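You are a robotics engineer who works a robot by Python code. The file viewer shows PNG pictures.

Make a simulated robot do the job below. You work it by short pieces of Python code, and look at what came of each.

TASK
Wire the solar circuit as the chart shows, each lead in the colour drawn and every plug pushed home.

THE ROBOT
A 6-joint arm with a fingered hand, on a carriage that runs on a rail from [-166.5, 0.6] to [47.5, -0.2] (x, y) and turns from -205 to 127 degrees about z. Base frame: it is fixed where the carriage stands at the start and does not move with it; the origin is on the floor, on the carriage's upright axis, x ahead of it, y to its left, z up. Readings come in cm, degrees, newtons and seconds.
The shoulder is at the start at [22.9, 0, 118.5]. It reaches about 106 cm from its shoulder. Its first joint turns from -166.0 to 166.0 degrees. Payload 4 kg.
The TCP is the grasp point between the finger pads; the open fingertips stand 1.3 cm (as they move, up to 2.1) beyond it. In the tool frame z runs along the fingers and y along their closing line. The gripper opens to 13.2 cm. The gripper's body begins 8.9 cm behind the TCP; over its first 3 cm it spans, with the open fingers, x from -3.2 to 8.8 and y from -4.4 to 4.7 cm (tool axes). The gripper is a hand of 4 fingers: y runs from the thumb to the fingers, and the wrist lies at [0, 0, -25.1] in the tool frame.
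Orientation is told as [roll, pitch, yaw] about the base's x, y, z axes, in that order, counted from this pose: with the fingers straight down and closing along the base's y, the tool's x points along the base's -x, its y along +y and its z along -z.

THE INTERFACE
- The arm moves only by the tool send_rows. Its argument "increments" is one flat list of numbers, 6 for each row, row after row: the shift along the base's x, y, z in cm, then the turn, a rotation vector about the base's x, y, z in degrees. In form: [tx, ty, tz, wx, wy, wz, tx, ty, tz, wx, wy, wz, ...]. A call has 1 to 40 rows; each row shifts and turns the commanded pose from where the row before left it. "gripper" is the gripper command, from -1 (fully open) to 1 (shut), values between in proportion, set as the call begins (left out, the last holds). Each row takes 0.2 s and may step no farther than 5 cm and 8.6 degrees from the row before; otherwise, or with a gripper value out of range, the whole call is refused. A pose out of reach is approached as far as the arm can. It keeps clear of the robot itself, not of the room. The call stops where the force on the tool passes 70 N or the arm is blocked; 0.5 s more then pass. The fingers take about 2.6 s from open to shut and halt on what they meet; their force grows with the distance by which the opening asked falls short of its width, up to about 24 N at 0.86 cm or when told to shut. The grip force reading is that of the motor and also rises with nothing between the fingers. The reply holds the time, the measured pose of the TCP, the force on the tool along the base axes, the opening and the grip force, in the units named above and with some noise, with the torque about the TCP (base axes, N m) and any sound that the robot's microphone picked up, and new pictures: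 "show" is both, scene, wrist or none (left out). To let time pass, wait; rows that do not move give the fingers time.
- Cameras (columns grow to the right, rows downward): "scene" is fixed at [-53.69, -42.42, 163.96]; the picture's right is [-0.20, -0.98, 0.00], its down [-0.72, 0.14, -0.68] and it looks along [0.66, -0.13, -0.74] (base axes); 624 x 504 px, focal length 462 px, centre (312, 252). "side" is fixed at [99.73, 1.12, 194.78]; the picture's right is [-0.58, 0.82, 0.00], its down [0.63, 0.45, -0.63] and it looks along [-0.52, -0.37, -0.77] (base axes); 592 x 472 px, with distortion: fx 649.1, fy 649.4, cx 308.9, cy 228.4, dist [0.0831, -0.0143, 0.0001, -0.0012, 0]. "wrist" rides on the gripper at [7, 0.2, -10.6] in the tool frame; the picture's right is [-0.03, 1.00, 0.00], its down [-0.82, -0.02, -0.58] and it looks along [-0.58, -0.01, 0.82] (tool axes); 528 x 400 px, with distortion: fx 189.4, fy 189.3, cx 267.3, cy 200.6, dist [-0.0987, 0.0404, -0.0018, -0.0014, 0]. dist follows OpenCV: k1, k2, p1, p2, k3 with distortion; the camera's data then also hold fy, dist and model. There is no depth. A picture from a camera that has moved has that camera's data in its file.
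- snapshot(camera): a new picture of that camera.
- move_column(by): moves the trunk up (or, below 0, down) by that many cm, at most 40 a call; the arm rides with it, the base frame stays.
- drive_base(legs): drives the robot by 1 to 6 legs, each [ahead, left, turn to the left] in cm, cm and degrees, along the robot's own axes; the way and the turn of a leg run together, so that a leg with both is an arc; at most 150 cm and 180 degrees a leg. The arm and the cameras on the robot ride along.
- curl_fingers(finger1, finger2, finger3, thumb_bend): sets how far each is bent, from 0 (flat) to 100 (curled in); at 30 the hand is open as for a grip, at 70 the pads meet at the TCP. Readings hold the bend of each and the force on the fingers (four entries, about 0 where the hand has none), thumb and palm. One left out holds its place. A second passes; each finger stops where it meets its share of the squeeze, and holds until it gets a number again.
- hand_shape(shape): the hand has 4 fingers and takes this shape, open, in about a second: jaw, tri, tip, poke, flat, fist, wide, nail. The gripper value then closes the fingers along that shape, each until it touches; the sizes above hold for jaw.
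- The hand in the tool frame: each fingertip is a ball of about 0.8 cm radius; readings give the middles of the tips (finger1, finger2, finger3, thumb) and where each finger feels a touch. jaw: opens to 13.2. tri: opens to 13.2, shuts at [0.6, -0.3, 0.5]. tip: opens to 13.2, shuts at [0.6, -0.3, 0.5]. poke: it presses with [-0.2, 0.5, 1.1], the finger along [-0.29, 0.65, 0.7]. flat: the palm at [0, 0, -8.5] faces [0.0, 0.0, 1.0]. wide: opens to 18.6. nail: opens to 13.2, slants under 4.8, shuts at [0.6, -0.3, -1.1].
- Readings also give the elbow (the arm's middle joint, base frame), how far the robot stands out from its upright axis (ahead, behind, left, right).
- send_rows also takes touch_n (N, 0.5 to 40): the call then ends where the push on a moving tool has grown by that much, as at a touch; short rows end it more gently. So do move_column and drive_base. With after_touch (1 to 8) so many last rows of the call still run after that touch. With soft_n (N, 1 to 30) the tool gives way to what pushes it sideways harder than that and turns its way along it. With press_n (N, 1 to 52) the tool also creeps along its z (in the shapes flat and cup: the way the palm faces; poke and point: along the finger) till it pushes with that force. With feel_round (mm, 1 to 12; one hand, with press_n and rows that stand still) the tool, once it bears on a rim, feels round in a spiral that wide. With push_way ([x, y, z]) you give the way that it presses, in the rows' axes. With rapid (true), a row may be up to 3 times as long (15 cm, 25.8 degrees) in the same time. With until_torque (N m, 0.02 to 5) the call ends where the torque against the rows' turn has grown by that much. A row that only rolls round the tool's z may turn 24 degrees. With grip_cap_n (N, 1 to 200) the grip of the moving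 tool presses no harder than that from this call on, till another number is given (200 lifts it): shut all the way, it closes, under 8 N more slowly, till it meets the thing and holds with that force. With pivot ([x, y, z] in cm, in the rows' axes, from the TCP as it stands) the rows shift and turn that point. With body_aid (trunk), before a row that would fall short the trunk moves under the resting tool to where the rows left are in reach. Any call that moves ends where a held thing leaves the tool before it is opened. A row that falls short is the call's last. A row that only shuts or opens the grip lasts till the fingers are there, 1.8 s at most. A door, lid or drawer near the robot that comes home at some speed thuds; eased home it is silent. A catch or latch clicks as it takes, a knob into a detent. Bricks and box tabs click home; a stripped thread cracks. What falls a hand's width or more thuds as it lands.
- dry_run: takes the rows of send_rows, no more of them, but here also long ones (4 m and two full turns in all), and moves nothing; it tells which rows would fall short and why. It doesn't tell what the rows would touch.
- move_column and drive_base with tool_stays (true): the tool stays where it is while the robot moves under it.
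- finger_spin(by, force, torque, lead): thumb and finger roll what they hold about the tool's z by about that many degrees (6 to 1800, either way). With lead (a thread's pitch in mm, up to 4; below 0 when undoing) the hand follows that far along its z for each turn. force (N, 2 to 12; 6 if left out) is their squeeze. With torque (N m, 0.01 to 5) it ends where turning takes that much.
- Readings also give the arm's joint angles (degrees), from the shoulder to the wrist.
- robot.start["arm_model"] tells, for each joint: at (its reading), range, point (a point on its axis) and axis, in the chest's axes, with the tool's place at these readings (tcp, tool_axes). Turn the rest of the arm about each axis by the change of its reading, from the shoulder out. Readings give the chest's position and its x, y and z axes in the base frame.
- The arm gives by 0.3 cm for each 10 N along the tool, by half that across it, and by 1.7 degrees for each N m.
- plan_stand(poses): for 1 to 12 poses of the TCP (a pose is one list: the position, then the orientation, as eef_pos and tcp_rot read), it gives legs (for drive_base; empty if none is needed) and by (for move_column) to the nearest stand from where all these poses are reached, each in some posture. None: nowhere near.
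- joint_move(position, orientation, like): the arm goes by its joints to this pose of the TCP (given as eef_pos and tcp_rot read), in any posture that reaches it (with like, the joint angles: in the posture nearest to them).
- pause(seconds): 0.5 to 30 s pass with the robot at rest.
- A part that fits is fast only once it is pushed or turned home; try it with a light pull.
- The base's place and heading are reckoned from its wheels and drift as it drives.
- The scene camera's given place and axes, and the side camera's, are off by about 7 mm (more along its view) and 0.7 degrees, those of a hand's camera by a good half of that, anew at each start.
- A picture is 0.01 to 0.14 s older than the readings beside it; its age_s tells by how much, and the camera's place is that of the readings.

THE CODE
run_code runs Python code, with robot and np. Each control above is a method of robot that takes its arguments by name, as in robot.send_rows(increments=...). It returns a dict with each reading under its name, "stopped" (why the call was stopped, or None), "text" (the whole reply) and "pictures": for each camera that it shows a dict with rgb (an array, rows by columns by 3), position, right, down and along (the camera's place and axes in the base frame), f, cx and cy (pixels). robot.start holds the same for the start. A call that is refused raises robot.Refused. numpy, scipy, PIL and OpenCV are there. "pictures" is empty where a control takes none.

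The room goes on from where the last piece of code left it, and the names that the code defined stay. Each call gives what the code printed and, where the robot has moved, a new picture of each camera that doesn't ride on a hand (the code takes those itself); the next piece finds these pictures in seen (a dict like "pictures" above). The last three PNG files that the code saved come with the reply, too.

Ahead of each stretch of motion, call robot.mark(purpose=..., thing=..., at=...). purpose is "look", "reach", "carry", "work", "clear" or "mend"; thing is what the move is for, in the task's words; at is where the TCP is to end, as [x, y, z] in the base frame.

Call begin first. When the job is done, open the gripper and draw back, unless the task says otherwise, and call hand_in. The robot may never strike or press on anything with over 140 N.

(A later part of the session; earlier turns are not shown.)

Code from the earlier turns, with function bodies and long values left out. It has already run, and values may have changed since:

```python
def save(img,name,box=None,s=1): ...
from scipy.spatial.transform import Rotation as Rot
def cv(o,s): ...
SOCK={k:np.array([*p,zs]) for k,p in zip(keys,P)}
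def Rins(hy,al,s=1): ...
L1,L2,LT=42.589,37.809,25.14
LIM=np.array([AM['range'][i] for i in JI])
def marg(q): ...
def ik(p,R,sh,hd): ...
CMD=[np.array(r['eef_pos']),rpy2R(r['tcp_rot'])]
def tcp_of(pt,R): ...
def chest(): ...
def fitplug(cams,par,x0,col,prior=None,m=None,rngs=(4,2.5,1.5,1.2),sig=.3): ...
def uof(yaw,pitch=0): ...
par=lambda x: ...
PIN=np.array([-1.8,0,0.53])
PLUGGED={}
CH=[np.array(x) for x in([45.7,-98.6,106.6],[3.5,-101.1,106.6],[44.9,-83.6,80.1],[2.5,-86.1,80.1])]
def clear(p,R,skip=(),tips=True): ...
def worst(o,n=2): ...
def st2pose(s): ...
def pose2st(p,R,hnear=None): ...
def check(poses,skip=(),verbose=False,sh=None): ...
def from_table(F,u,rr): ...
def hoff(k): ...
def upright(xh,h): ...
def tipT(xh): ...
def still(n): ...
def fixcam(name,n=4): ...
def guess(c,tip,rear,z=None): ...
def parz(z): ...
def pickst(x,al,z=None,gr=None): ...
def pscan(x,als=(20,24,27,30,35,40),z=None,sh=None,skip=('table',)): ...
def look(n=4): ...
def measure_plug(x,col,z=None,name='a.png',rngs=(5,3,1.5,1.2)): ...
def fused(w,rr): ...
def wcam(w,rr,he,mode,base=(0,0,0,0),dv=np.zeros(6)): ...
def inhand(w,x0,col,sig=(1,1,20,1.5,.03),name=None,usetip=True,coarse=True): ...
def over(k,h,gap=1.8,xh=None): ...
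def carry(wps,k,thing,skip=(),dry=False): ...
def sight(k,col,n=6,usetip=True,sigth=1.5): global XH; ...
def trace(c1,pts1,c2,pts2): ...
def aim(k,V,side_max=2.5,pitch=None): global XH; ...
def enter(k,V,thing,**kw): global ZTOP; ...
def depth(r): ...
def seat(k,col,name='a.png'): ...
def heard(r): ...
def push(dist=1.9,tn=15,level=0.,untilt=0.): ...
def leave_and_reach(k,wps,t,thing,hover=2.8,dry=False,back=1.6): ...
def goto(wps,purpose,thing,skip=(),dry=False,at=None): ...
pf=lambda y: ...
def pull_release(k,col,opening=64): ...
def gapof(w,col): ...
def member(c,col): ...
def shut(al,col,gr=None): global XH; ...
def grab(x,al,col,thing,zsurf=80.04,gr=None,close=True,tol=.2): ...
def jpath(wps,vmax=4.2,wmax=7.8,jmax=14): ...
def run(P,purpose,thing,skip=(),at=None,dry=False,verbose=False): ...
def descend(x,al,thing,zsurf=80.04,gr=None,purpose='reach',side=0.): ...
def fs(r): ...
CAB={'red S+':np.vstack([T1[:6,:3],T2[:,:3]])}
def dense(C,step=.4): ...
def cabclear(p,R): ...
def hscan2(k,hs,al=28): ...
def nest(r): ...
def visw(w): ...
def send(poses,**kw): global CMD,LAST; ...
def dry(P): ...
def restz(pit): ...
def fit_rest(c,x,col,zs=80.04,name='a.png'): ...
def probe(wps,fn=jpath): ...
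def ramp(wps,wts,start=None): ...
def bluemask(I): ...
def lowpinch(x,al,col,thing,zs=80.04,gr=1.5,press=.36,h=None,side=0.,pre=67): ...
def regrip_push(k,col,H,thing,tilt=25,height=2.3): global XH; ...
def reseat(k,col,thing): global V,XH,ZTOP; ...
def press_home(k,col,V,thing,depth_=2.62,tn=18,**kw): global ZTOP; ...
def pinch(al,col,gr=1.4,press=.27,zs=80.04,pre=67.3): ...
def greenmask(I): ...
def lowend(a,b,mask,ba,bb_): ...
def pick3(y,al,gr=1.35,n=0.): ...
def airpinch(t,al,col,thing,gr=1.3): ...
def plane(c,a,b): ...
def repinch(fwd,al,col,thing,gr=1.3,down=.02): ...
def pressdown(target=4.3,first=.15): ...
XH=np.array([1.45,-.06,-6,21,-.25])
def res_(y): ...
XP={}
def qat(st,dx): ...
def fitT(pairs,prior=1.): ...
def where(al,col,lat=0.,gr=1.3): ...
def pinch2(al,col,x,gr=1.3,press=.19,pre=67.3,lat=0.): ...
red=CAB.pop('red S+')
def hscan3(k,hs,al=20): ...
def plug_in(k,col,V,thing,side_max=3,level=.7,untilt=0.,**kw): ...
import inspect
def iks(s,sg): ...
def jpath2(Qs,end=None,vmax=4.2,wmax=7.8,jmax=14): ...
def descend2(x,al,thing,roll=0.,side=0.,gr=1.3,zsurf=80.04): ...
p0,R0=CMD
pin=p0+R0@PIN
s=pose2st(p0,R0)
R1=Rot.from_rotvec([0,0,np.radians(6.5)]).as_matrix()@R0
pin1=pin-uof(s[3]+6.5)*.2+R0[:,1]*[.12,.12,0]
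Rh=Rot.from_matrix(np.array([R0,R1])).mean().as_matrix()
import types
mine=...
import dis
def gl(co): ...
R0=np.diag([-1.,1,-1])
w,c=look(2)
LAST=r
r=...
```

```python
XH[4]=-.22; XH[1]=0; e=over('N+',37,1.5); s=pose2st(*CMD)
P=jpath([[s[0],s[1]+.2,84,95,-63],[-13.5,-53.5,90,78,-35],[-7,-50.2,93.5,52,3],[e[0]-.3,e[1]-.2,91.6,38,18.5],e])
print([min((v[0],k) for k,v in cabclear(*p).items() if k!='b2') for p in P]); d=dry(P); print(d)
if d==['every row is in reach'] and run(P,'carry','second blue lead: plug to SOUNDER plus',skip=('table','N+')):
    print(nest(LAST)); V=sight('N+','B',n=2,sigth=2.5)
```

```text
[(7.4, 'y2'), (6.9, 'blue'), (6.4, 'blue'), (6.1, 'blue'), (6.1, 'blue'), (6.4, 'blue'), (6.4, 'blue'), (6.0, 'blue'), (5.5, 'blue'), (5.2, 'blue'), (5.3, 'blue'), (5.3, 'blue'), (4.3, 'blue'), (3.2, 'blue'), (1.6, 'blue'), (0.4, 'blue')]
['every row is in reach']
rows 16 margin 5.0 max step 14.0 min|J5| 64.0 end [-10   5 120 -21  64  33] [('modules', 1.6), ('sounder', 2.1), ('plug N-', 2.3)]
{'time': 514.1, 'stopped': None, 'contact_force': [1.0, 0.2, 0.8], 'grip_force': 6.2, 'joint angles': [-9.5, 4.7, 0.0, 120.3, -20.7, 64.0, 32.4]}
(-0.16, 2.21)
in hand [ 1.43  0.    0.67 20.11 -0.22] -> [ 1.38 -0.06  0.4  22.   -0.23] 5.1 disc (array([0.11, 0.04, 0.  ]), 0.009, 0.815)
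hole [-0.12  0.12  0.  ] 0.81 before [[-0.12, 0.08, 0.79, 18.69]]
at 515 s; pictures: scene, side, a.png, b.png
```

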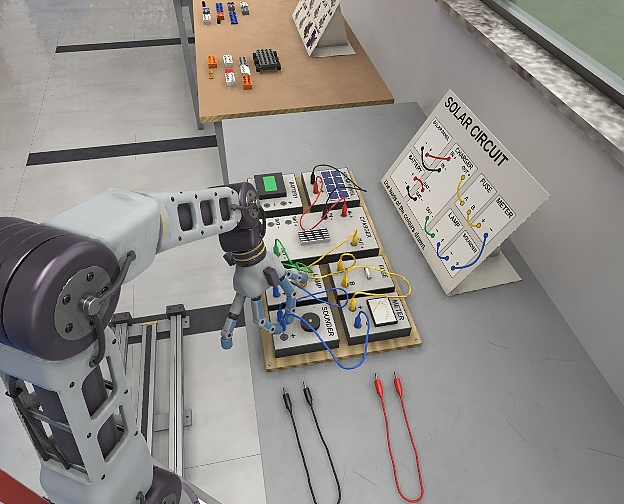

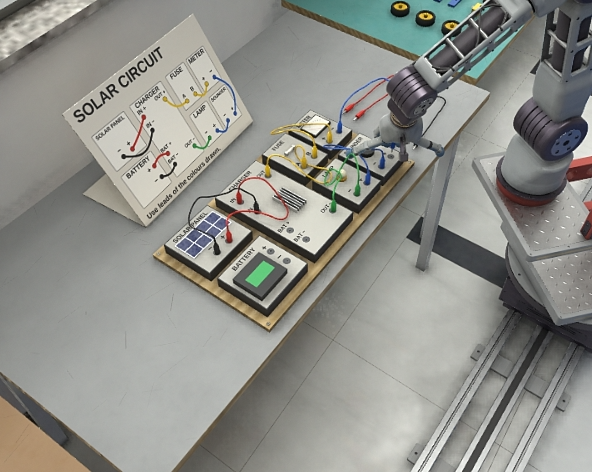

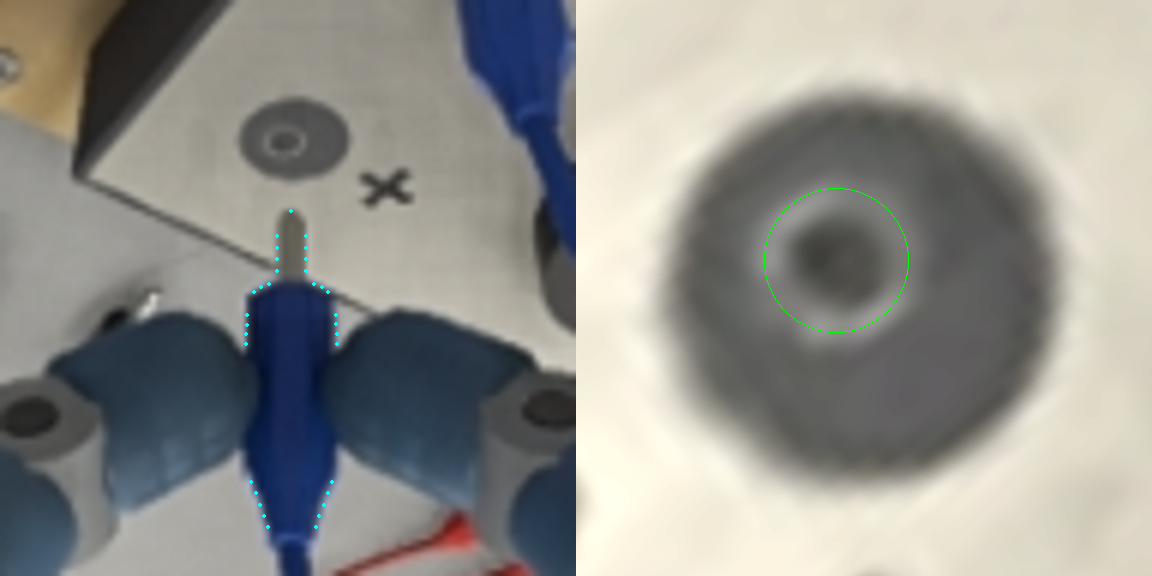

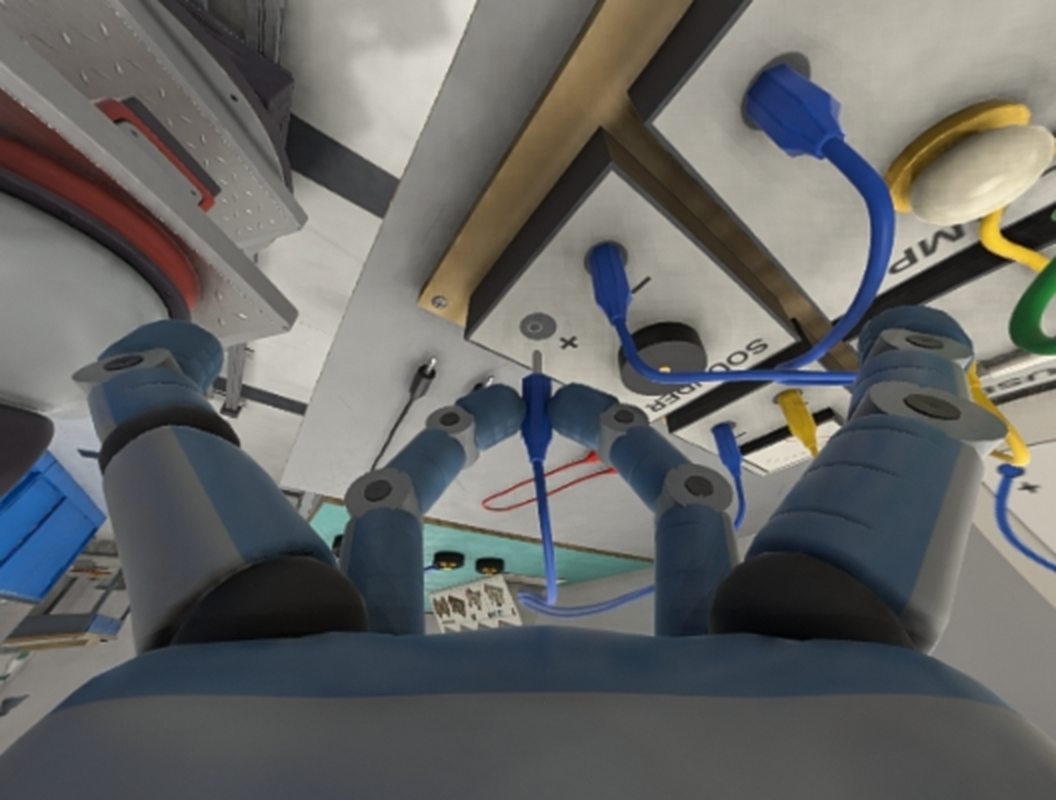

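```python
ok=plug_in('N+','B',V,'second blue lead: plug into SOUNDER plus'); print(ok,PLUGGED)
sc=fixcam('scene'); sd=fixcam('side'); save(sc['rgb'],'b.png',(240,250,460,504),4); save(sd['rgb'],'c.png',(270,50,480,220),5)
```

```text
shift [ 0.01  0.07 -1.55] turn [-0.77  2.07  0.  ]
depth 0.65 stopped True F [0.2, -0.3, -1.8] fingers [0.0, 6.3, 6.0, 0.1, 0.1, 0.0] []
(517.7, [0.2, -0.3, -1.8], [6.3, 6.0], [[-1.81, 1.08, 0.4], [-1.81, -1.13, 0.38]], [[-1.76, 0.54, 0.4], [-1.91, -0.58, 0.39]], [69.0, 68.0])
depth 2.02 stopped False F [-0.7, -1.3, 12.1] fingers [0.0, 8.0, 8.4, 0.0, 0.0, 0.0] ['heard: snap']
None
(519.7, [-0.7, -1.3, 12.1], [8.0, 8.4], [[-1.77, 0.99, 0.33], [-1.81, -1.13, 0.38]], [[-1.85, 0.54, 0.28], [-1.92, -0.58, 0.38]], [70.0, 68.0])
in hand [ 0.94 -0.11 -0.66 22.87 -0.22] body front [-0.05  0.18 -0.  ]
pull [0.35, -0.3, -2.77] []
in hand [ 1.16 -0.08  0.4  21.73 -0.24] body front [-0.05  0.2   0.04]
released [0.1, 0.1, 0.0, 0.0, 0.0, 0.1]
True {'S+': 'R', 'IN+': 'R', 'S-': 'K', 'FA': 'Y', 'O+': 'Y', 'N-': 'B', 'L+': 'B', 'O-': 'G', 'L-': 'G', 'IN-': 'K', 'M+': 'Y', 'FB': 'Y', 'M-': 'B', 'N+': 'B'}
at 522 s; pictures: scene, side, a.png, b.png, c.png
```

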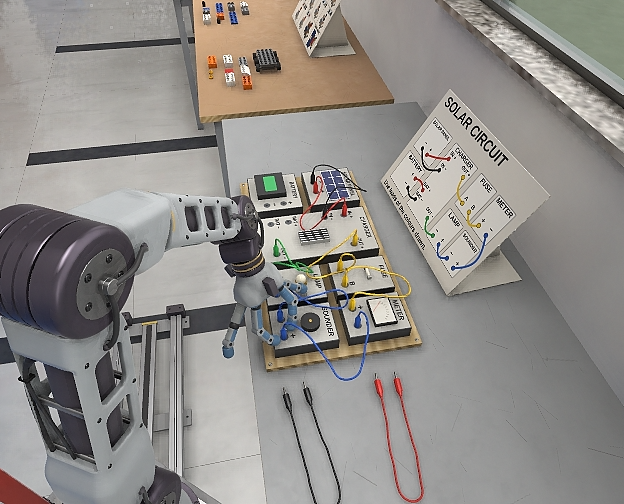

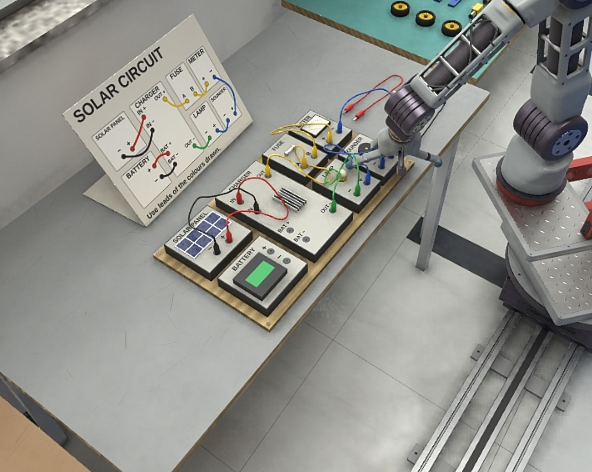

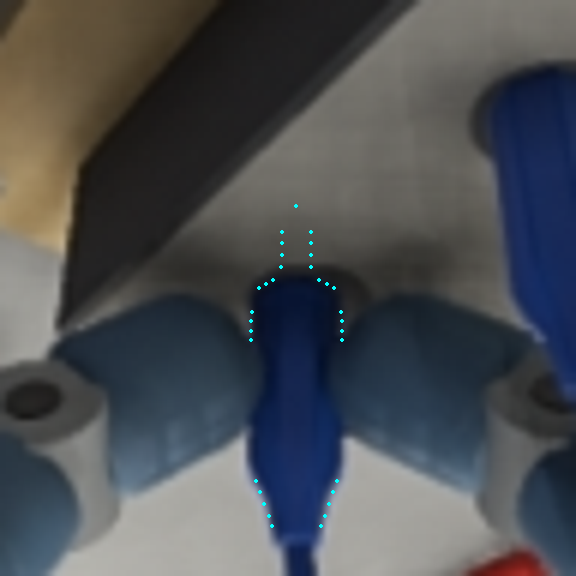

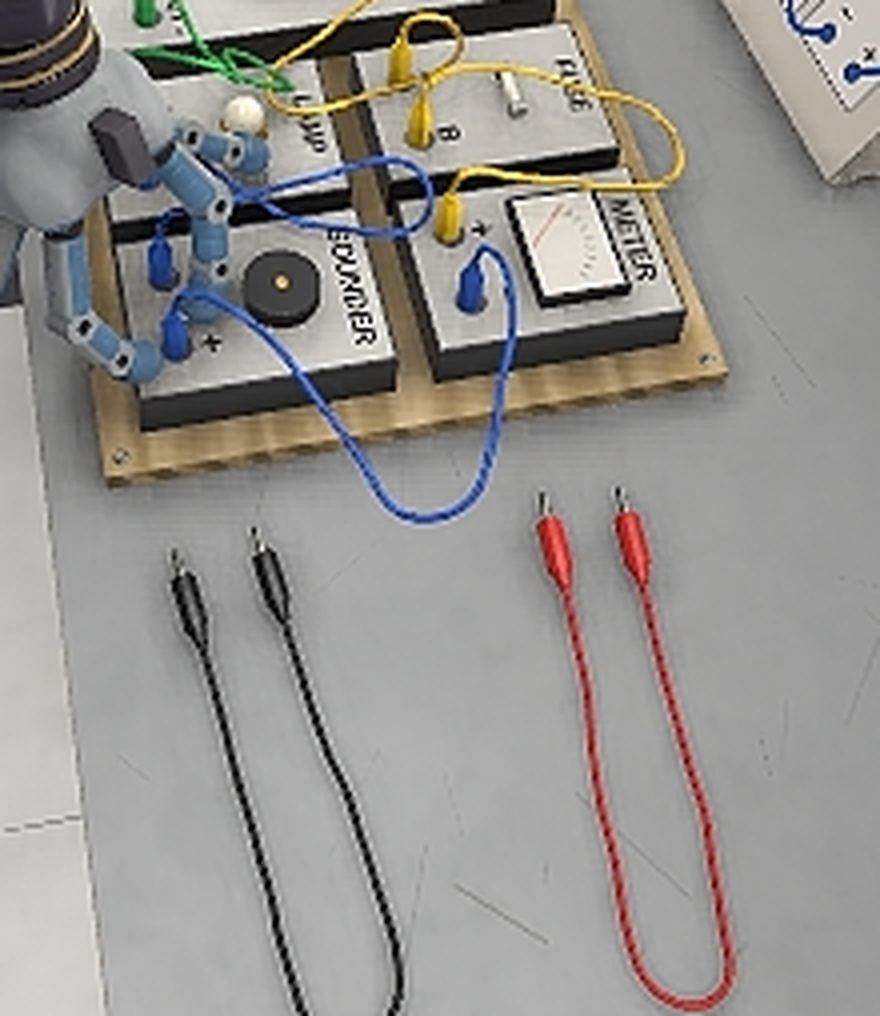

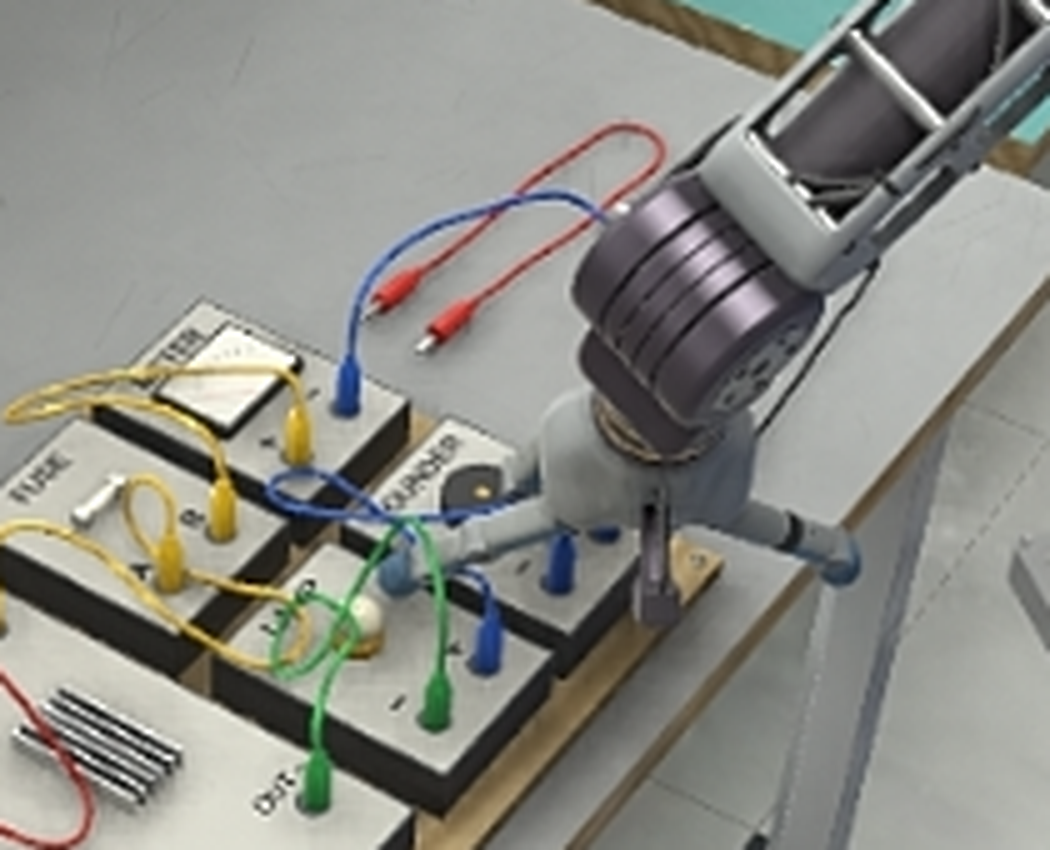

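```python
save(sc['rgb'],'a.png',(230,140,400,290),6); save(sd['rgb'],'b.png',(160,150,360,330),5)
print(np.round(red,1))
print(CH)
```

```text
[[ 29.3 -68.3  88.4]
 [ 28.6 -68.   90.3]
 [ 27.  -67.5  91. ]
 [ 25.8 -65.8  91.6]
 [ 24.9 -64.5  90.8]
 [ 24.4 -63.1  89. ]
 [ 24.5 -61.5  87.1]
 [ 24.9 -59.9  85.4]
 [ 26.5 -58.2  85.2]
 [ 28.3 -58.5  85.7]
 [ 29.8 -59.8  87. ]
 [ 30.9 -61.6  88.4]
 [ 32.6 -63.4  89.3]
 [ 35.2 -64.3  90.3]
 [ 37.5 -64.3  90.2]
 [ 39.  -63.6  88.5]]
[array([ 45.7, -98.6, 106.6]), array([   3.5, -101.1,  106.6]), array([ 44.9, -83.6,  80.1]), array([  2.5, -86.1,  80.1])]
at 522 s; pictures: a.png, b.png
```

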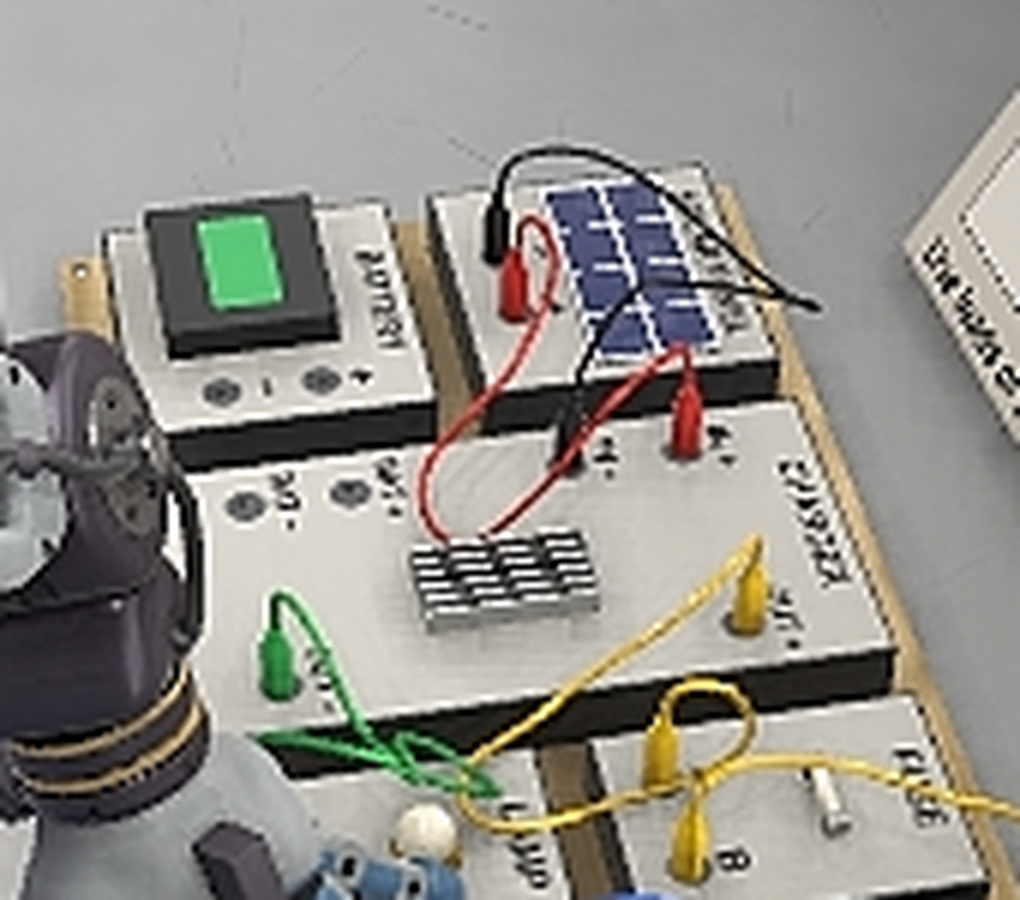

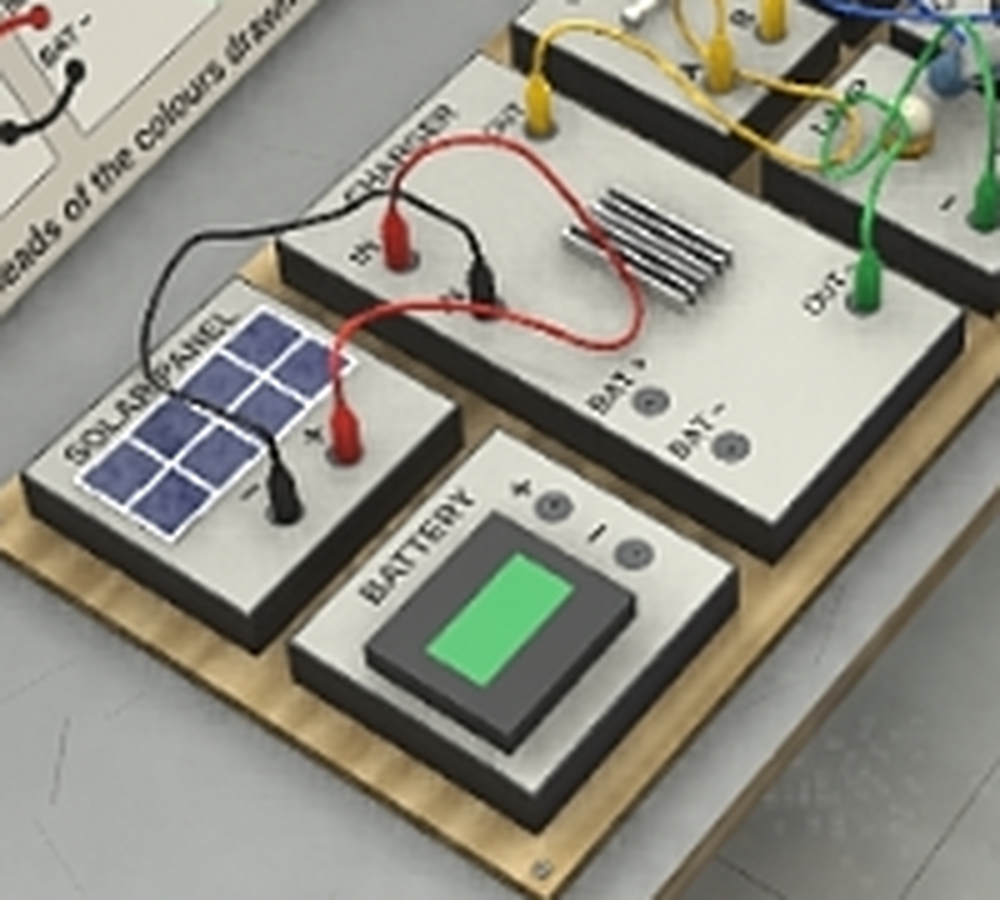

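```python
a=cv((230,140),6); b=cv((160,150),5)
ra=[(690,375),(682,350),(650,370),(610,410),(570,460),(520,510),(480,540),(440,535),(424,500),(432,460),(480,410),(530,335),(552,280),(548,235),(528,220),(517,245)]
rb=[(395,200),(405,165),(440,142),(490,140),(530,165),(580,220),(625,270),(640,315),(620,345),(580,342),(500,315),(430,305),(370,315),(340,345),(340,395)]
T=np.r_[trace(sc,[a(*q) for q in ra[:8]],sd,[b(*q) for q in rb[:9]]),trace(sc,[a(*q) for q in ra[8:]],sd,[b(*q) for q in rb[7:]])]; print(T.round(1)); CAB['red']=T[:,:3]
ka=[(578,390),(600,330),(640,288),(700,283),(770,295),(815,305),(760,280),(680,200),(600,158),(545,152),(510,170),(498,200)]
kb=[(480,255),(460,225),(420,200),(385,193),(330,215),(250,233),(200,237),(165,275),(147,340),(155,385),(210,405),(260,432),(277,460)]
T=np.r_[trace(sc,[a(*q) for q in ka[:6]],sd,[b(*q) for q in kb[:8]]),trace(sc,[a(*q) for q in ka[6:]],sd,[b(*q) for q in kb[6:]])]; print(T.round(1)); CAB['black']=T[:,:3]
a2=cv((240,250),4); b2=cv((270,50),5)
T=trace(sc,[a2(*q) for q in [(478,255),(497,252),(512,300),(505,380),(492,460),(465,505),(425,520)]],sd,[b2(*q) for q in [(350,345),(357,300),(385,255),(440,222),(510,202),(560,195),(600,213),(640,245)]]); print(T.round(1))
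gb=[b(*q) for q in [(866,240),(870,195),(890,150),(920,70),(950,22),(975,60),(985,120),(985,170)]]
ga=[a(*q) for q in [(278,620),(282,595),(310,625),(345,700),(385,750),(440,780)]]
print(trace(sc,ga,sd,gb).round(1))
SH=(np.array([10,-20.6,88.7]),-40.9)
def hscan4(k,hs,plug=(),al=22,sh=SH):
    old=dict(PLUGGED)
    for j in plug: PLUGGED[j]='x'
    for hy in hs:
        R=Rins(hy,al); p=tcp_of(SOCK[k]+[0,0,1.2],R); q=[q for q in ik(p,R,*sh) if q[4]>0]; q=q[0] if q else None; cp=p+R@[7,.2,-10.6]; L=SOCK[k]+np.linspace(0,1,30)[:,None]*(cp+[0,0,3]-SOCK[k]); vis=min(np.linalg.norm(L[:,None]-dense(v)[None],axis=2).min() for v in CAB.values())
        print(k,hy,None if q is None else (np.round(q[[1,2,4,5]]).astype(int),round(marg(q))),worst(clear(p,R,skip=('modules','table','board',k))),min((v[0],n) for n,v in cabclear(p,R).items()),'view',round(vis,1))
    PLUGGED.clear(); PLUGGED.update(old)
hscan4('B+',(30,45,60,120,135,150,160,170,180))
hscan4('CB+',(0,30,45,60,75,90,105,120,135,150,165),('B+',))
hscan4('B-',(45,105,120,130,140,150,160),('B+','CB+'))
hscan4('CB-',(45,60,75,90,105,120,135),('B+','CB+','B-'))
```

```text
[[ 29.1 -68.3  88.5   0. ]
 [ 28.4 -67.7  90.6   0. ]
 [ 26.7 -66.   91.3   0. ]
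 [ 25.6 -64.1  90.5   0. ]
 [ 25.1 -62.4  88.6   0. ]
 [ 24.7 -60.4  86.5   0. ]
 [ 24.8 -58.8  85.    0. ]
 [ 25.9 -57.4  84.5   0. ]
 [ 27.8 -57.1  84.7   0. ]
 [ 29.1 -57.7  85.7   0. ]
 [ 30.6 -60.   86.8   0. ]
 [ 32.9 -62.5  88.4   0. ]
 [ 37.7 -64.5  87.1   0. ]
 [ 37.8 -64.2  89.5   0.1]
 [ 37.  -63.2  91.1   0. ]
 [ 35.7 -62.5  90.9   0. ]]
[[ 29.4 -63.8  88.3   0. ]
 [ 30.2 -64.8  90.6   0. ]
 [ 31.3 -66.6  91.6   0. ]
 [ 33.3 -69.8  89.7   0. ]
 [ 34.5 -73.3  87.6   0. ]
 [ 36.4 -76.   85.    0.1]
 [ 39.5 -74.5  84.2   0. ]
 [ 42.1 -71.3  87.1   0. ]
 [ 43.3 -67.8  89.    0. ]
 [ 43.4 -65.4  89.6   0. ]
 [ 43.2 -63.8  89.    0. ]
 [ 43.  -63.4  87.6   0.1]]
[[ -3.3 -63.1  88.5   0. ]
 [ -5.7 -63.   92.2   0. ]
 [ -5.4 -64.3  87.4   0. ]
 [-11.9 -61.7  91.4   0. ]
 [-15.3 -60.2  90.7   0. ]
 [-16.8 -58.7  90.1   0. ]
 [-17.  -56.8  89.7   0. ]]
[[ 12.5 -49.3  94.9   0. ]
 [ 18.7 -50.2  89.7   0. ]
 [ 16.9 -50.9  89.8   0. ]
 [ 15.9 -51.9  86.7   0. ]
 [  8.8 -52.3  91.7   0. ]
 [  9.4 -54.   88.8   0.4]]
B+ 30 (array([ 14, 115,  62,  35]), 32) [('battery', 0.4), ('plug S-', 1.5)] (2.5, 'black') view 8.2
B+ 45 (array([ 10, 120,  56,  24]), 27) [('battery', -0.2), ('plug S-', 4.3)] (5.1, 'black') view 8.2
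B+ 60 (array([  7, 124,  50,  13]), 23) [('battery', -0.5), ('plug S+', 6.3)] (6.2, 'red') view 8.2
B+ 120 (array([ -4, 137,  26, -71]), 10) [('battery', -0.4), ('sink', 0.2)] (1.0, 'red') view 8.1
B+ 135 (array([  -4,  137,   25, -106]), 10) [('battery', -0.0), ('sink', 1.0)] (0.4, 'red') view 7.7
B+ 150 (array([  -2,  135,   29, -137]), 12) [('battery', 0.4), ('plug IN-', 1.3)] (1.5, 'red') view 7.0
B+ 160 (array([  -1,  134,   33, -153]), 13) [('plug IN-', -0.4), ('battery', 0.9)] (1.1, 'red') view 6.5
B+ 170 (array([   1,  132,   38, -166]), 6) [('plug IN-', -0.6), ('battery', 1.2)] (0.2, 'black') view 5.9
B+ 180 (array([   3,  129,   43, -177]), -5) [('plug IN-', 0.4), ('battery', 1.5)] (0.1, 'red') view 5.2
CB+ 0 (array([ 13, 115,  67,  51]), 32) [('solar', 1.8), ('plug IN-', 2.7)] (-0.7, 'red') view 3.2
CB+ 30 (array([  7, 124,  58,  31]), 23) [('plug S+', 1.2), ('plug B+', 1.6)] (1.1, 'red') view 3.2
CB+ 45 (array([  4, 128,  52,  20]), 19) [('plug B+', 0.7), ('battery', 1.7)] (1.6, 'red') view 3.2
CB+ 60 (array([  0, 132,  46,   7]), 15) [('battery', -0.4), ('plug B+', 0.7)] (2.0, 'red') view 3.2
CB+ 75 (array([ -3, 136,  39,  -8]), 11) [('battery', -0.9), ('plug B+', 0.5)] (2.3, 'red') view 3.2
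CB+ 90 (array([ -6, 139,  33, -28]), 8) [('plug O-', -1.1), ('battery', -0.9)] (1.9, 'red') view 3.2
CB+ 105 (array([ -8, 141,  27, -56]), 6) [('battery', -0.2), ('plug O-', -0.0)] (1.5, 'red') view 3.2
CB+ 120 (array([ -9, 142,  25, -91]), 5) [('sink', 1.0), ('plug O-', 1.7)] (1.1, 'red') view 3.2
CB+ 135 (array([  -8,  141,   27, -125]), 6) [('sink', 0.8), ('plug O-', 3.3)] (0.8, 'red') view 3.2
CB+ 150 (array([  -6,  139,   33, -152]), 8) [('sink', -0.5), ('plug O-', 2.5)] (0.4, 'red') view 3.2
CB+ 165 (array([  -3,  136,   40, -172]), 0) [('sink', -0.6), ('plug O-', 2.5)] (0.1, 'red') view 3.1
B- 45 (array([  8, 124,  57,  29]), 23) [('battery', -0.9), ('plug B+', 1.9)] (8.8, 'black') view 10.8
B- 105 (array([ -6, 139,  32, -33]), 8) [('battery', -0.5), ('plug B+', 2.7)] (7.2, 'red') view 10.8
B- 120 (array([ -8, 141,  27, -62]), 6) [('battery', -0.4), ('plug B+', 2.3)] (4.9, 'red') view 10.8
B- 130 (array([ -8, 141,  25, -85]), 6) [('battery', -0.2), ('plug CB+', 1.8)] (3.0, 'red') view 10.8
B- 140 (array([  -8,  141,   26, -109]), 6) [('battery', 0.1), ('plug CB+', 0.8)] (1.3, 'red') view 10.7
B- 150 (array([  -7,  140,   28, -131]), 7) [('plug CB+', -0.2), ('battery', 0.5)] (-0.1, 'red') view 10.5
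B- 160 (array([  -6,  139,   32, -148]), 8) [('plug CB+', -0.4), ('plug B+', 0.5)] (-0.9, 'red') view 10.0
CB- 45 (array([  0, 132,  53,  25]), 15) [('battery', -0.9), ('plug B-', 0.7)] (5.4, 'red') view 7.3
CB- 60 (array([ -3, 136,  48,  12]), 11) [('battery', -0.9), ('plug B-', 0.7)] (5.9, 'red') view 7.3
CB- 75 (array([ -7, 140,  42,  -2]), 7) [('battery', -0.9), ('plug B-', 0.5)] (6.3, 'red') view 7.3
CB- 90 (array([-11, 143,  35, -22]), 4) [('battery', 1.0), ('plug B-', 1.2)] (6.1, 'red') view 7.3
CB- 105 (array([-13, 146,  29, -48]), 1) [('plug O-', -0.1), ('plug B-', 2.3)] (5.7, 'red') view 7.3
CB- 120 (array([-14, 146,  26, -82]), 1) [('plug O-', -1.3), ('plug CB+', 2.4)] (5.2, 'red') view 7.3
CB- 135 (array([ -14,  146,   27, -118]), 1) [('plug O-', 0.2), ('sink', 1.3)] (4.4, 'red') view 7.3
at 522 s; pictures: none, as the robot has not moved
```

```python
print(L1,L2,LT,LIM)
CAB['b2']=np.array([[-3.2,-63.3,87.6],[-3.5,-63.2,89.5],[-6,-63,91.5],[-11.9,-61.7,91.4],[-15.3,-60.2,90.7],[-16.8,-58.7,90.1],[-17,-56.8,89.7],[-15.5,-54.7,90],[-11,-52,91],[-6,-49.3,91],[-3.6,-48.4,89.5],[-3.2,-48.2,87.6]])
CAB['red']=np.r_[CAB['red'][:12],[[35.2,-64,90.3],[37.5,-64.2,90.2],[39,-63.6,88.5]]]
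def test(s,dx,name):
    s=np.array(s,float); s[0]-=dx; qs=[q for q in ik(*st2pose(s),*chest()) if q[4]>0]
    if not qs: print(name,'no ik'); return
    P=jpath([[-3,-52,100,37,15],s],vmax=9,wmax=16,jmax=25); print(name,qs[0].round(),len(P),dry(P))
dx=34
for nm,s in (('K1',pickst(XP['K1'],20)),('K2',pickst(XP['K2'],20)),('K top',[-18,-62,128,80,20]),('mid',[20,-68,128,125,25]),('x45',[43,-69,127,140,27]),('touch',[58.5,-70,114.5,145,27]),('B+ hover',[36.4,-54.3,94,150,22]),('pick2',[61,-68,80.84,-70,-70]),('pick2b',[64,-64,80.84,-45,-66]),('CB+',[29.2,-54.4,95,125,22]),('B-',[36.4,-50,95,145,22]),('CB-',[29.2,-50,94,90,22])):
    test(s,dx,nm)
```

```text
42.589 37.809 25.14 [[-164.  164.]
 [ -84.  118.]
 [   2.  147.]
 [-164.  164.]
 [-115.  115.]
 [-172.  172.]]
K1 [105.  36. 112.  26.  99. -76.] 11 ['every row is in reach']
K2 [101.  37. 109.  30. 100. -72.] 11 ['every row is in reach']
K top [  83.    2.   61.    8.   98. -111.] 10 ['every row is in reach']
mid [  37.    2.   63.    9.   92. -110.] 9 ['every row is in reach']
x45 [  14.   19.   42.    7.   93. -103.] 10 ['every row is in reach']
touch [  3.  30.  46.   4.  77. -99.] 10 ['every row is in reach']
B+ hover [  11.   -5.  123.   12.   42. -119.] 11 ['every row is in reach']
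pick2 [ -13.   38.  106. -120.   47. -123.] 18 ['every row is in reach']
pick2b [  -9.   34.  112. -158.   33. -103.] 19 ['every row is in reach']
CB+ [ 13. -12. 128.  -1.  42. -88.] 9 ['every row is in reach']
B- [   5.  -10.  126.    6.   42. -104.] 10 ['every row is in reach']
CB- [ -5. -12. 129. -23.  51. -24.] 7 ['every row is in reach']
at 522 s; pictures: scene, side
```

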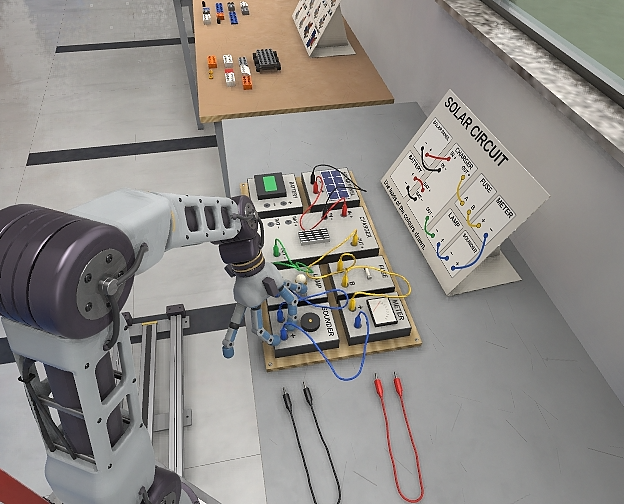

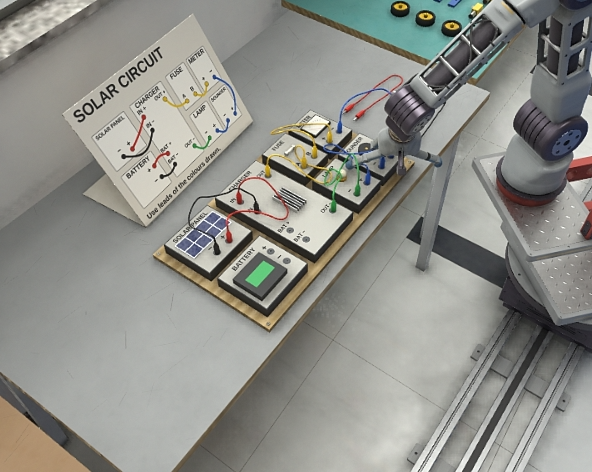

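```python
xR,s_=fitplug([sc],par,XP['R2'],'R'); xR1,s_=fitplug([sc],par,XP['R1'],'R'); print(xR,xR1)
hov=pickst(xR,21); hov[:3]+=-uof(xR[2])*2.2+[0,0,3.0]
s=pose2st(*CMD); u=uof(s[3])
P=jpath([[*(s[:3]+u*1.1+[0,0,2.9]),37,22],[-4,-49,95.5,35,10],[-14,-59,96.5,15,-25],[-20,-66.5,91,0,-57],hov])
check(P,skip=('N+',),verbose=True); print([min((v[0],k) for k,v in cabclear(*p).items()) for p in P]); print(dry(P))
print(cabclear(*st2pose(pickst(xR,20)))['b2'])
```

```text
[-14.33 -68.24  -5.02] [-13.89 -64.46  -2.94]
[ -2.24 -47.44  87.45  37.28  22.4 ] [-12   7 121 -23  64  36] [('lamp', 0.7), ('plug N-', 0.8)]
[ -2.08 -47.55  91.35  36.2   18.98] [-10   4 117 -19  68  32] [('plug N-', 4.3), ('lamp', 4.4)]
[ -3.36 -48.54  94.87  35.46  12.78] [ -5  -1 115 -13  70  23] [('plug N-', 8.2), ('plug L+', 8.5)]
[ -4.99 -49.84  95.52  33.53   5.84] [  3  -1 113  -6  71  15] [('plug M+', 9.5), ('plug N-', 9.9)]
[ -6.77 -51.57  95.57  30.12  -0.7 ] [ 11  -1 112   1  71   8] [('plug M+', 8.1), ('plug M-', 9.1)]
[ -8.68 -53.49  95.68  26.16  -6.97] [ 19  -1 112   8  72   2] [('plug M-', 7.8), ('plug M+', 7.9)]
[-10.65 -55.46  95.88  22.01 -13.12] [ 27   0 111  14  72  -4] [('plug M-', 8.1), ('plug M+', 9.3)]
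[-12.57 -57.41  96.17  18.   -19.34] [ 34   1 111  20  72 -10] [('plug M-', 9.9), ('plug M+', 11.8)]
[-14.19 -59.23  96.55  14.6  -25.88] [ 41   1 111  27  73 -16] [('plug M-', 12.4), ('meter', 14.5)]
[-16.02 -60.92  96.29  10.94 -32.54] [ 47   3 111  34  74 -22] [('plug M-', 14.7), ('meter', 15.7)]
[-17.99 -62.46  95.29   7.14 -39.13] [ 53   6 112  40  75 -27] [('modules', 16.3), ('table', 16.4)]
[-19.57 -63.91  93.86   3.79 -45.89] [ 58  10 112  46  77 -32] [('table', 14.7), ('modules', 16.7)]
[-20.28 -65.48  92.13   1.12 -52.96] [ 62  14 113  52  78 -37] [('table', 12.7), ('modules', 16.7)]
[-19.49 -67.18  89.76  -0.84 -60.2 ] [ 63  19 115  60  78 -45] [('table', 10.1), ('modules', 15.0)]
[-18.34 -67.82  85.85  -3.46 -66.59] [ 63  25 118  67  78 -53] [('table', 5.9), ('modules', 12.0)]
[-17.82 -67.93  83.84  -5.02 -69.  ] [ 64  28 120  71  77 -57] [('table', 3.8), ('board', 10.5)]
rows 16 margin 26.0 max step 9.0 min|J5| 64.0 end [ 64  28 120  71  77 -57] [('lamp', 0.7), ('plug N-', 0.8), ('plug L+', 1.8)]
[(-0.3, 'blue'), (1.9, 'b2'), (3.7, 'b2'), (3.6, 'b2'), (3.6, 'b2'), (3.8, 'b2'), (4.3, 'b2'), (4.4, 'b2'), (4.4, 'b2'), (4.7, 'b2'), (4.4, 'b2'), (4.7, 'b2'), (5.3, 'b2'), (3.4, 'b2'), (-0.0, 'b2'), (1.0, 'b2')]
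['every row is in reach']
(3.1, [1.8, -9.3, -3.4])
at 522 s; pictures: scene, side
```

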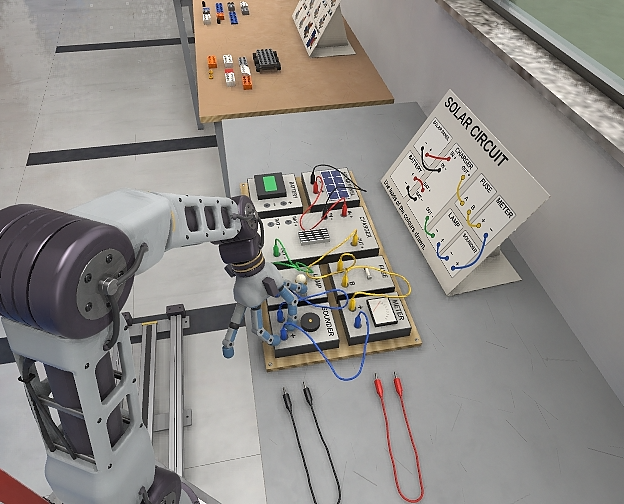

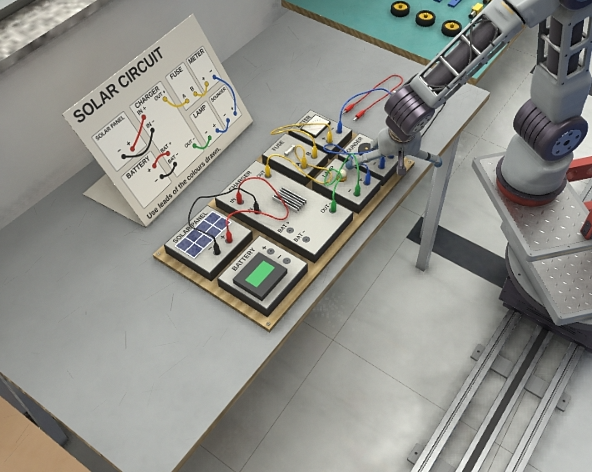

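```python
hov=pickst(xR,21); hov[:3]+=-uof(xR[2])*3+[0,0,3.0]
P=jpath([[*(s[:3]+u*.9+[0,0,2.9]),37,22],[-4,-49,95.5,35,10],[-14,-59,96,15,-25],[-21,-66.5,90,0,-57],hov])
print([min((v[0],k) for k,v in cabclear(*p).items()) for p in P]); d=dry(P); print(d)
if d==['every row is in reach'] and run(P,'reach','second red lead: outer plug',skip=('N+',),at=st2pose(pickst(xR,20))[0]):
    xR=measure_plug(xR,'R'); xR1=measure_plug(xR1,'R',name='b.png'); w,c=look(); out=fit_rest(c,xR,'R',name='b.png'); save(w['rgb'],'c.png',None,2)
```

```text
[(-0.3, 'blue'), (1.8, 'b2'), (3.7, 'b2'), (3.6, 'b2'), (3.4, 'b2'), (3.5, 'b2'), (3.9, 'b2'), (4.2, 'b2'), (3.9, 'b2'), (4.2, 'b2'), (4.1, 'b2'), (4.8, 'b2'), (5.7, 'b2'), (3.7, 'b2'), (0.9, 'b2'), (1.2, 'b2')]
['every row is in reach']
rows 16 margin 26.0 max step 9.0 min|J5| 64.0 end [ 65  28 120  70  78 -57] [('lamp', 0.8), ('plug N-', 0.9), ('plug L+', 1.9)]
{'time': 525.7, 'stopped': None, 'contact_force': [0.1, 0.3, 0.1], 'grip_force': 0.0, 'joint angles': [64.8, 27.7, 0.0, 119.5, 69.8, 77.8, -56.9]}
plug [-14.26 -68.16  -4.92] cost 3.5
plug [-13.78 -64.37  -4.  ] cost 7.7
[(np.float64(3.2), 0, [-14.24, -68.16, -4.92]), (np.float64(4.6), -4, [-14.28, -68.16, -4.86]), (np.float64(9.8), -8, [-14.32, -68.16, -4.73]), (np.float64(15.4), -12, [-14.33, -68.15, -4.14]), (np.float64(17.9), -16, [-14.39, -68.15, -4.56])]
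at 526 s; pictures: scene, side, a.png, b.png, c.png
```

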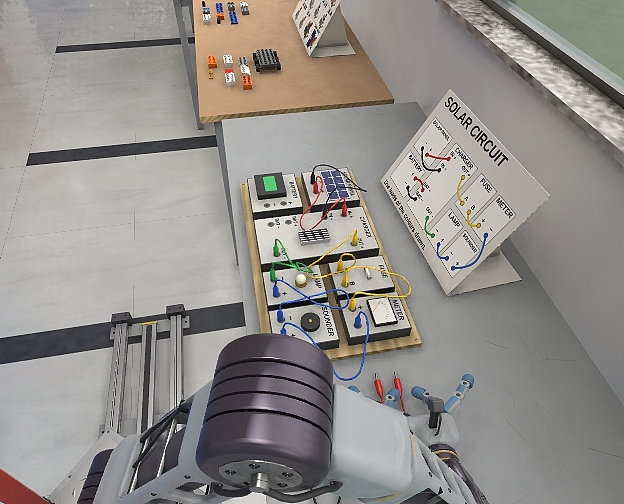

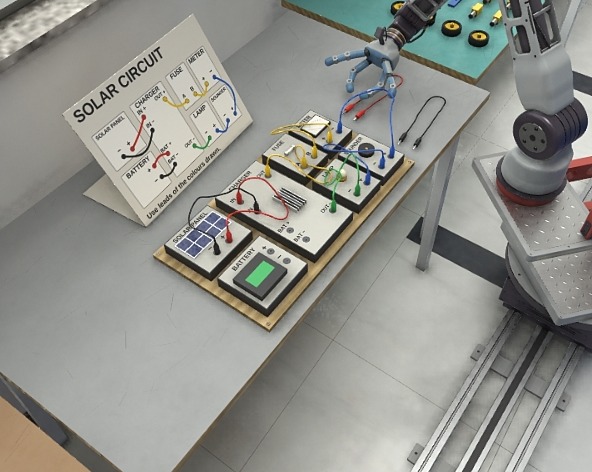

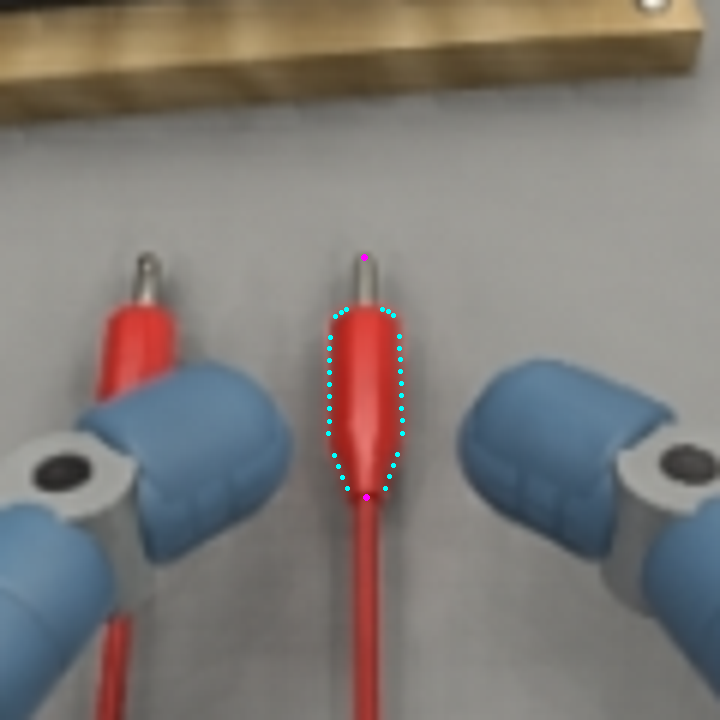

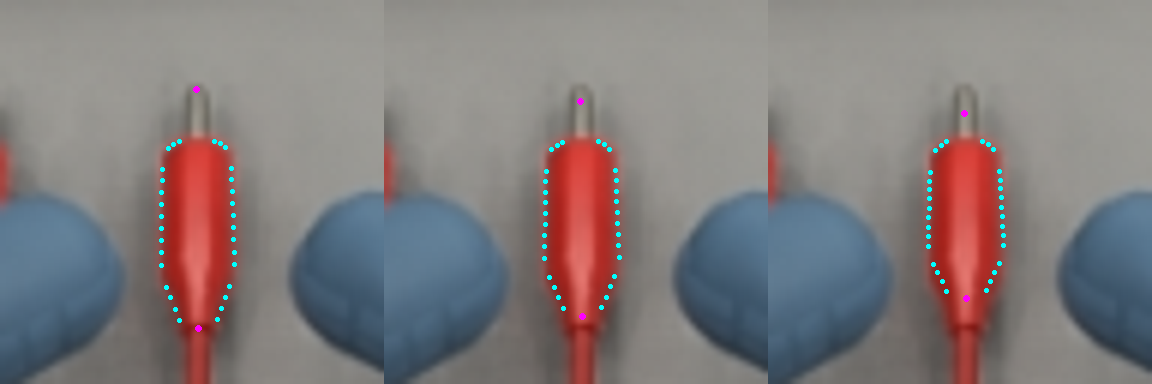

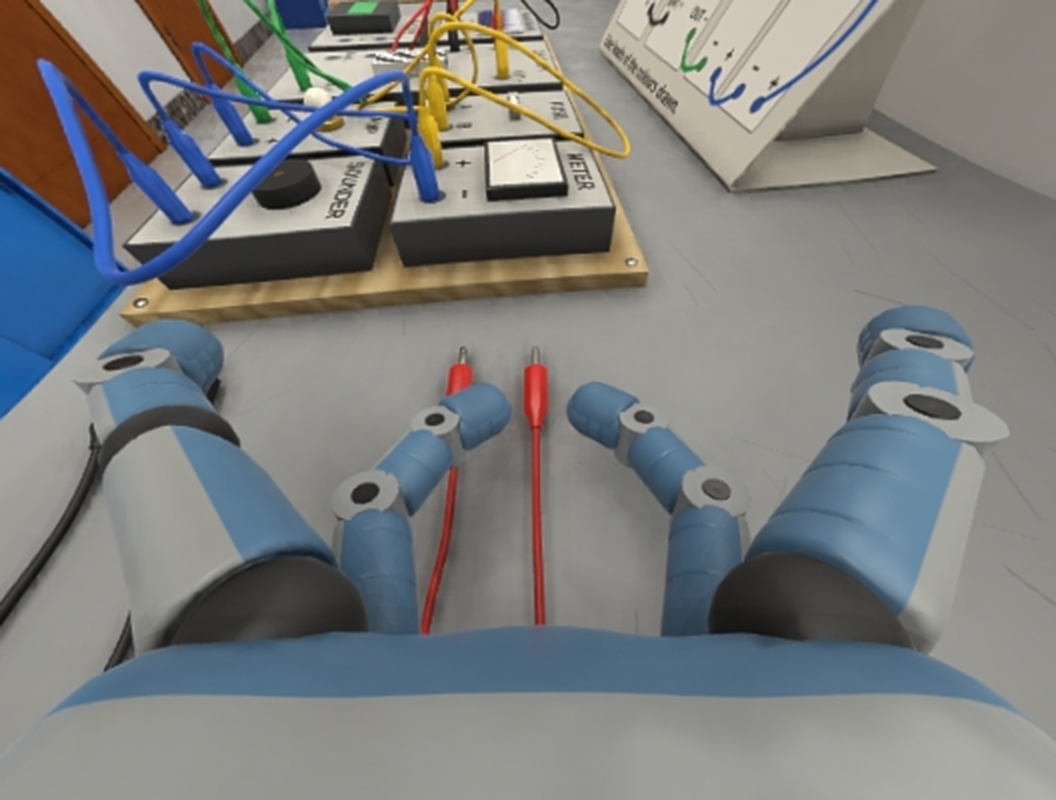

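```python
xR=np.array([-14.24,-68.16,-4.9])
zp=descend2(xR,20,'second red lead: outer plug',side=.35)
if zp is not None: xw=where(20,'R',lat=-.35); w,c=look(2); save(w['rgb'],'b.png',(150,130,390,330),4)
```

```text
[('board', 6.6), ('modules', 8.0), ('meter', 10.3)]
touch True pinch over surface 1.31 [-1.2, -0.1, 0.5] [0.0, 0.0, 0.4, 0.0, 0.0, 0.0] [None, None, [-2.49, -3.83, -0.53], None]
plug between the fingers [ 0.88 -0.22  0.31 19.55 -0.25] 9.5
at 528 s; pictures: scene, side, a.png, b.png
```

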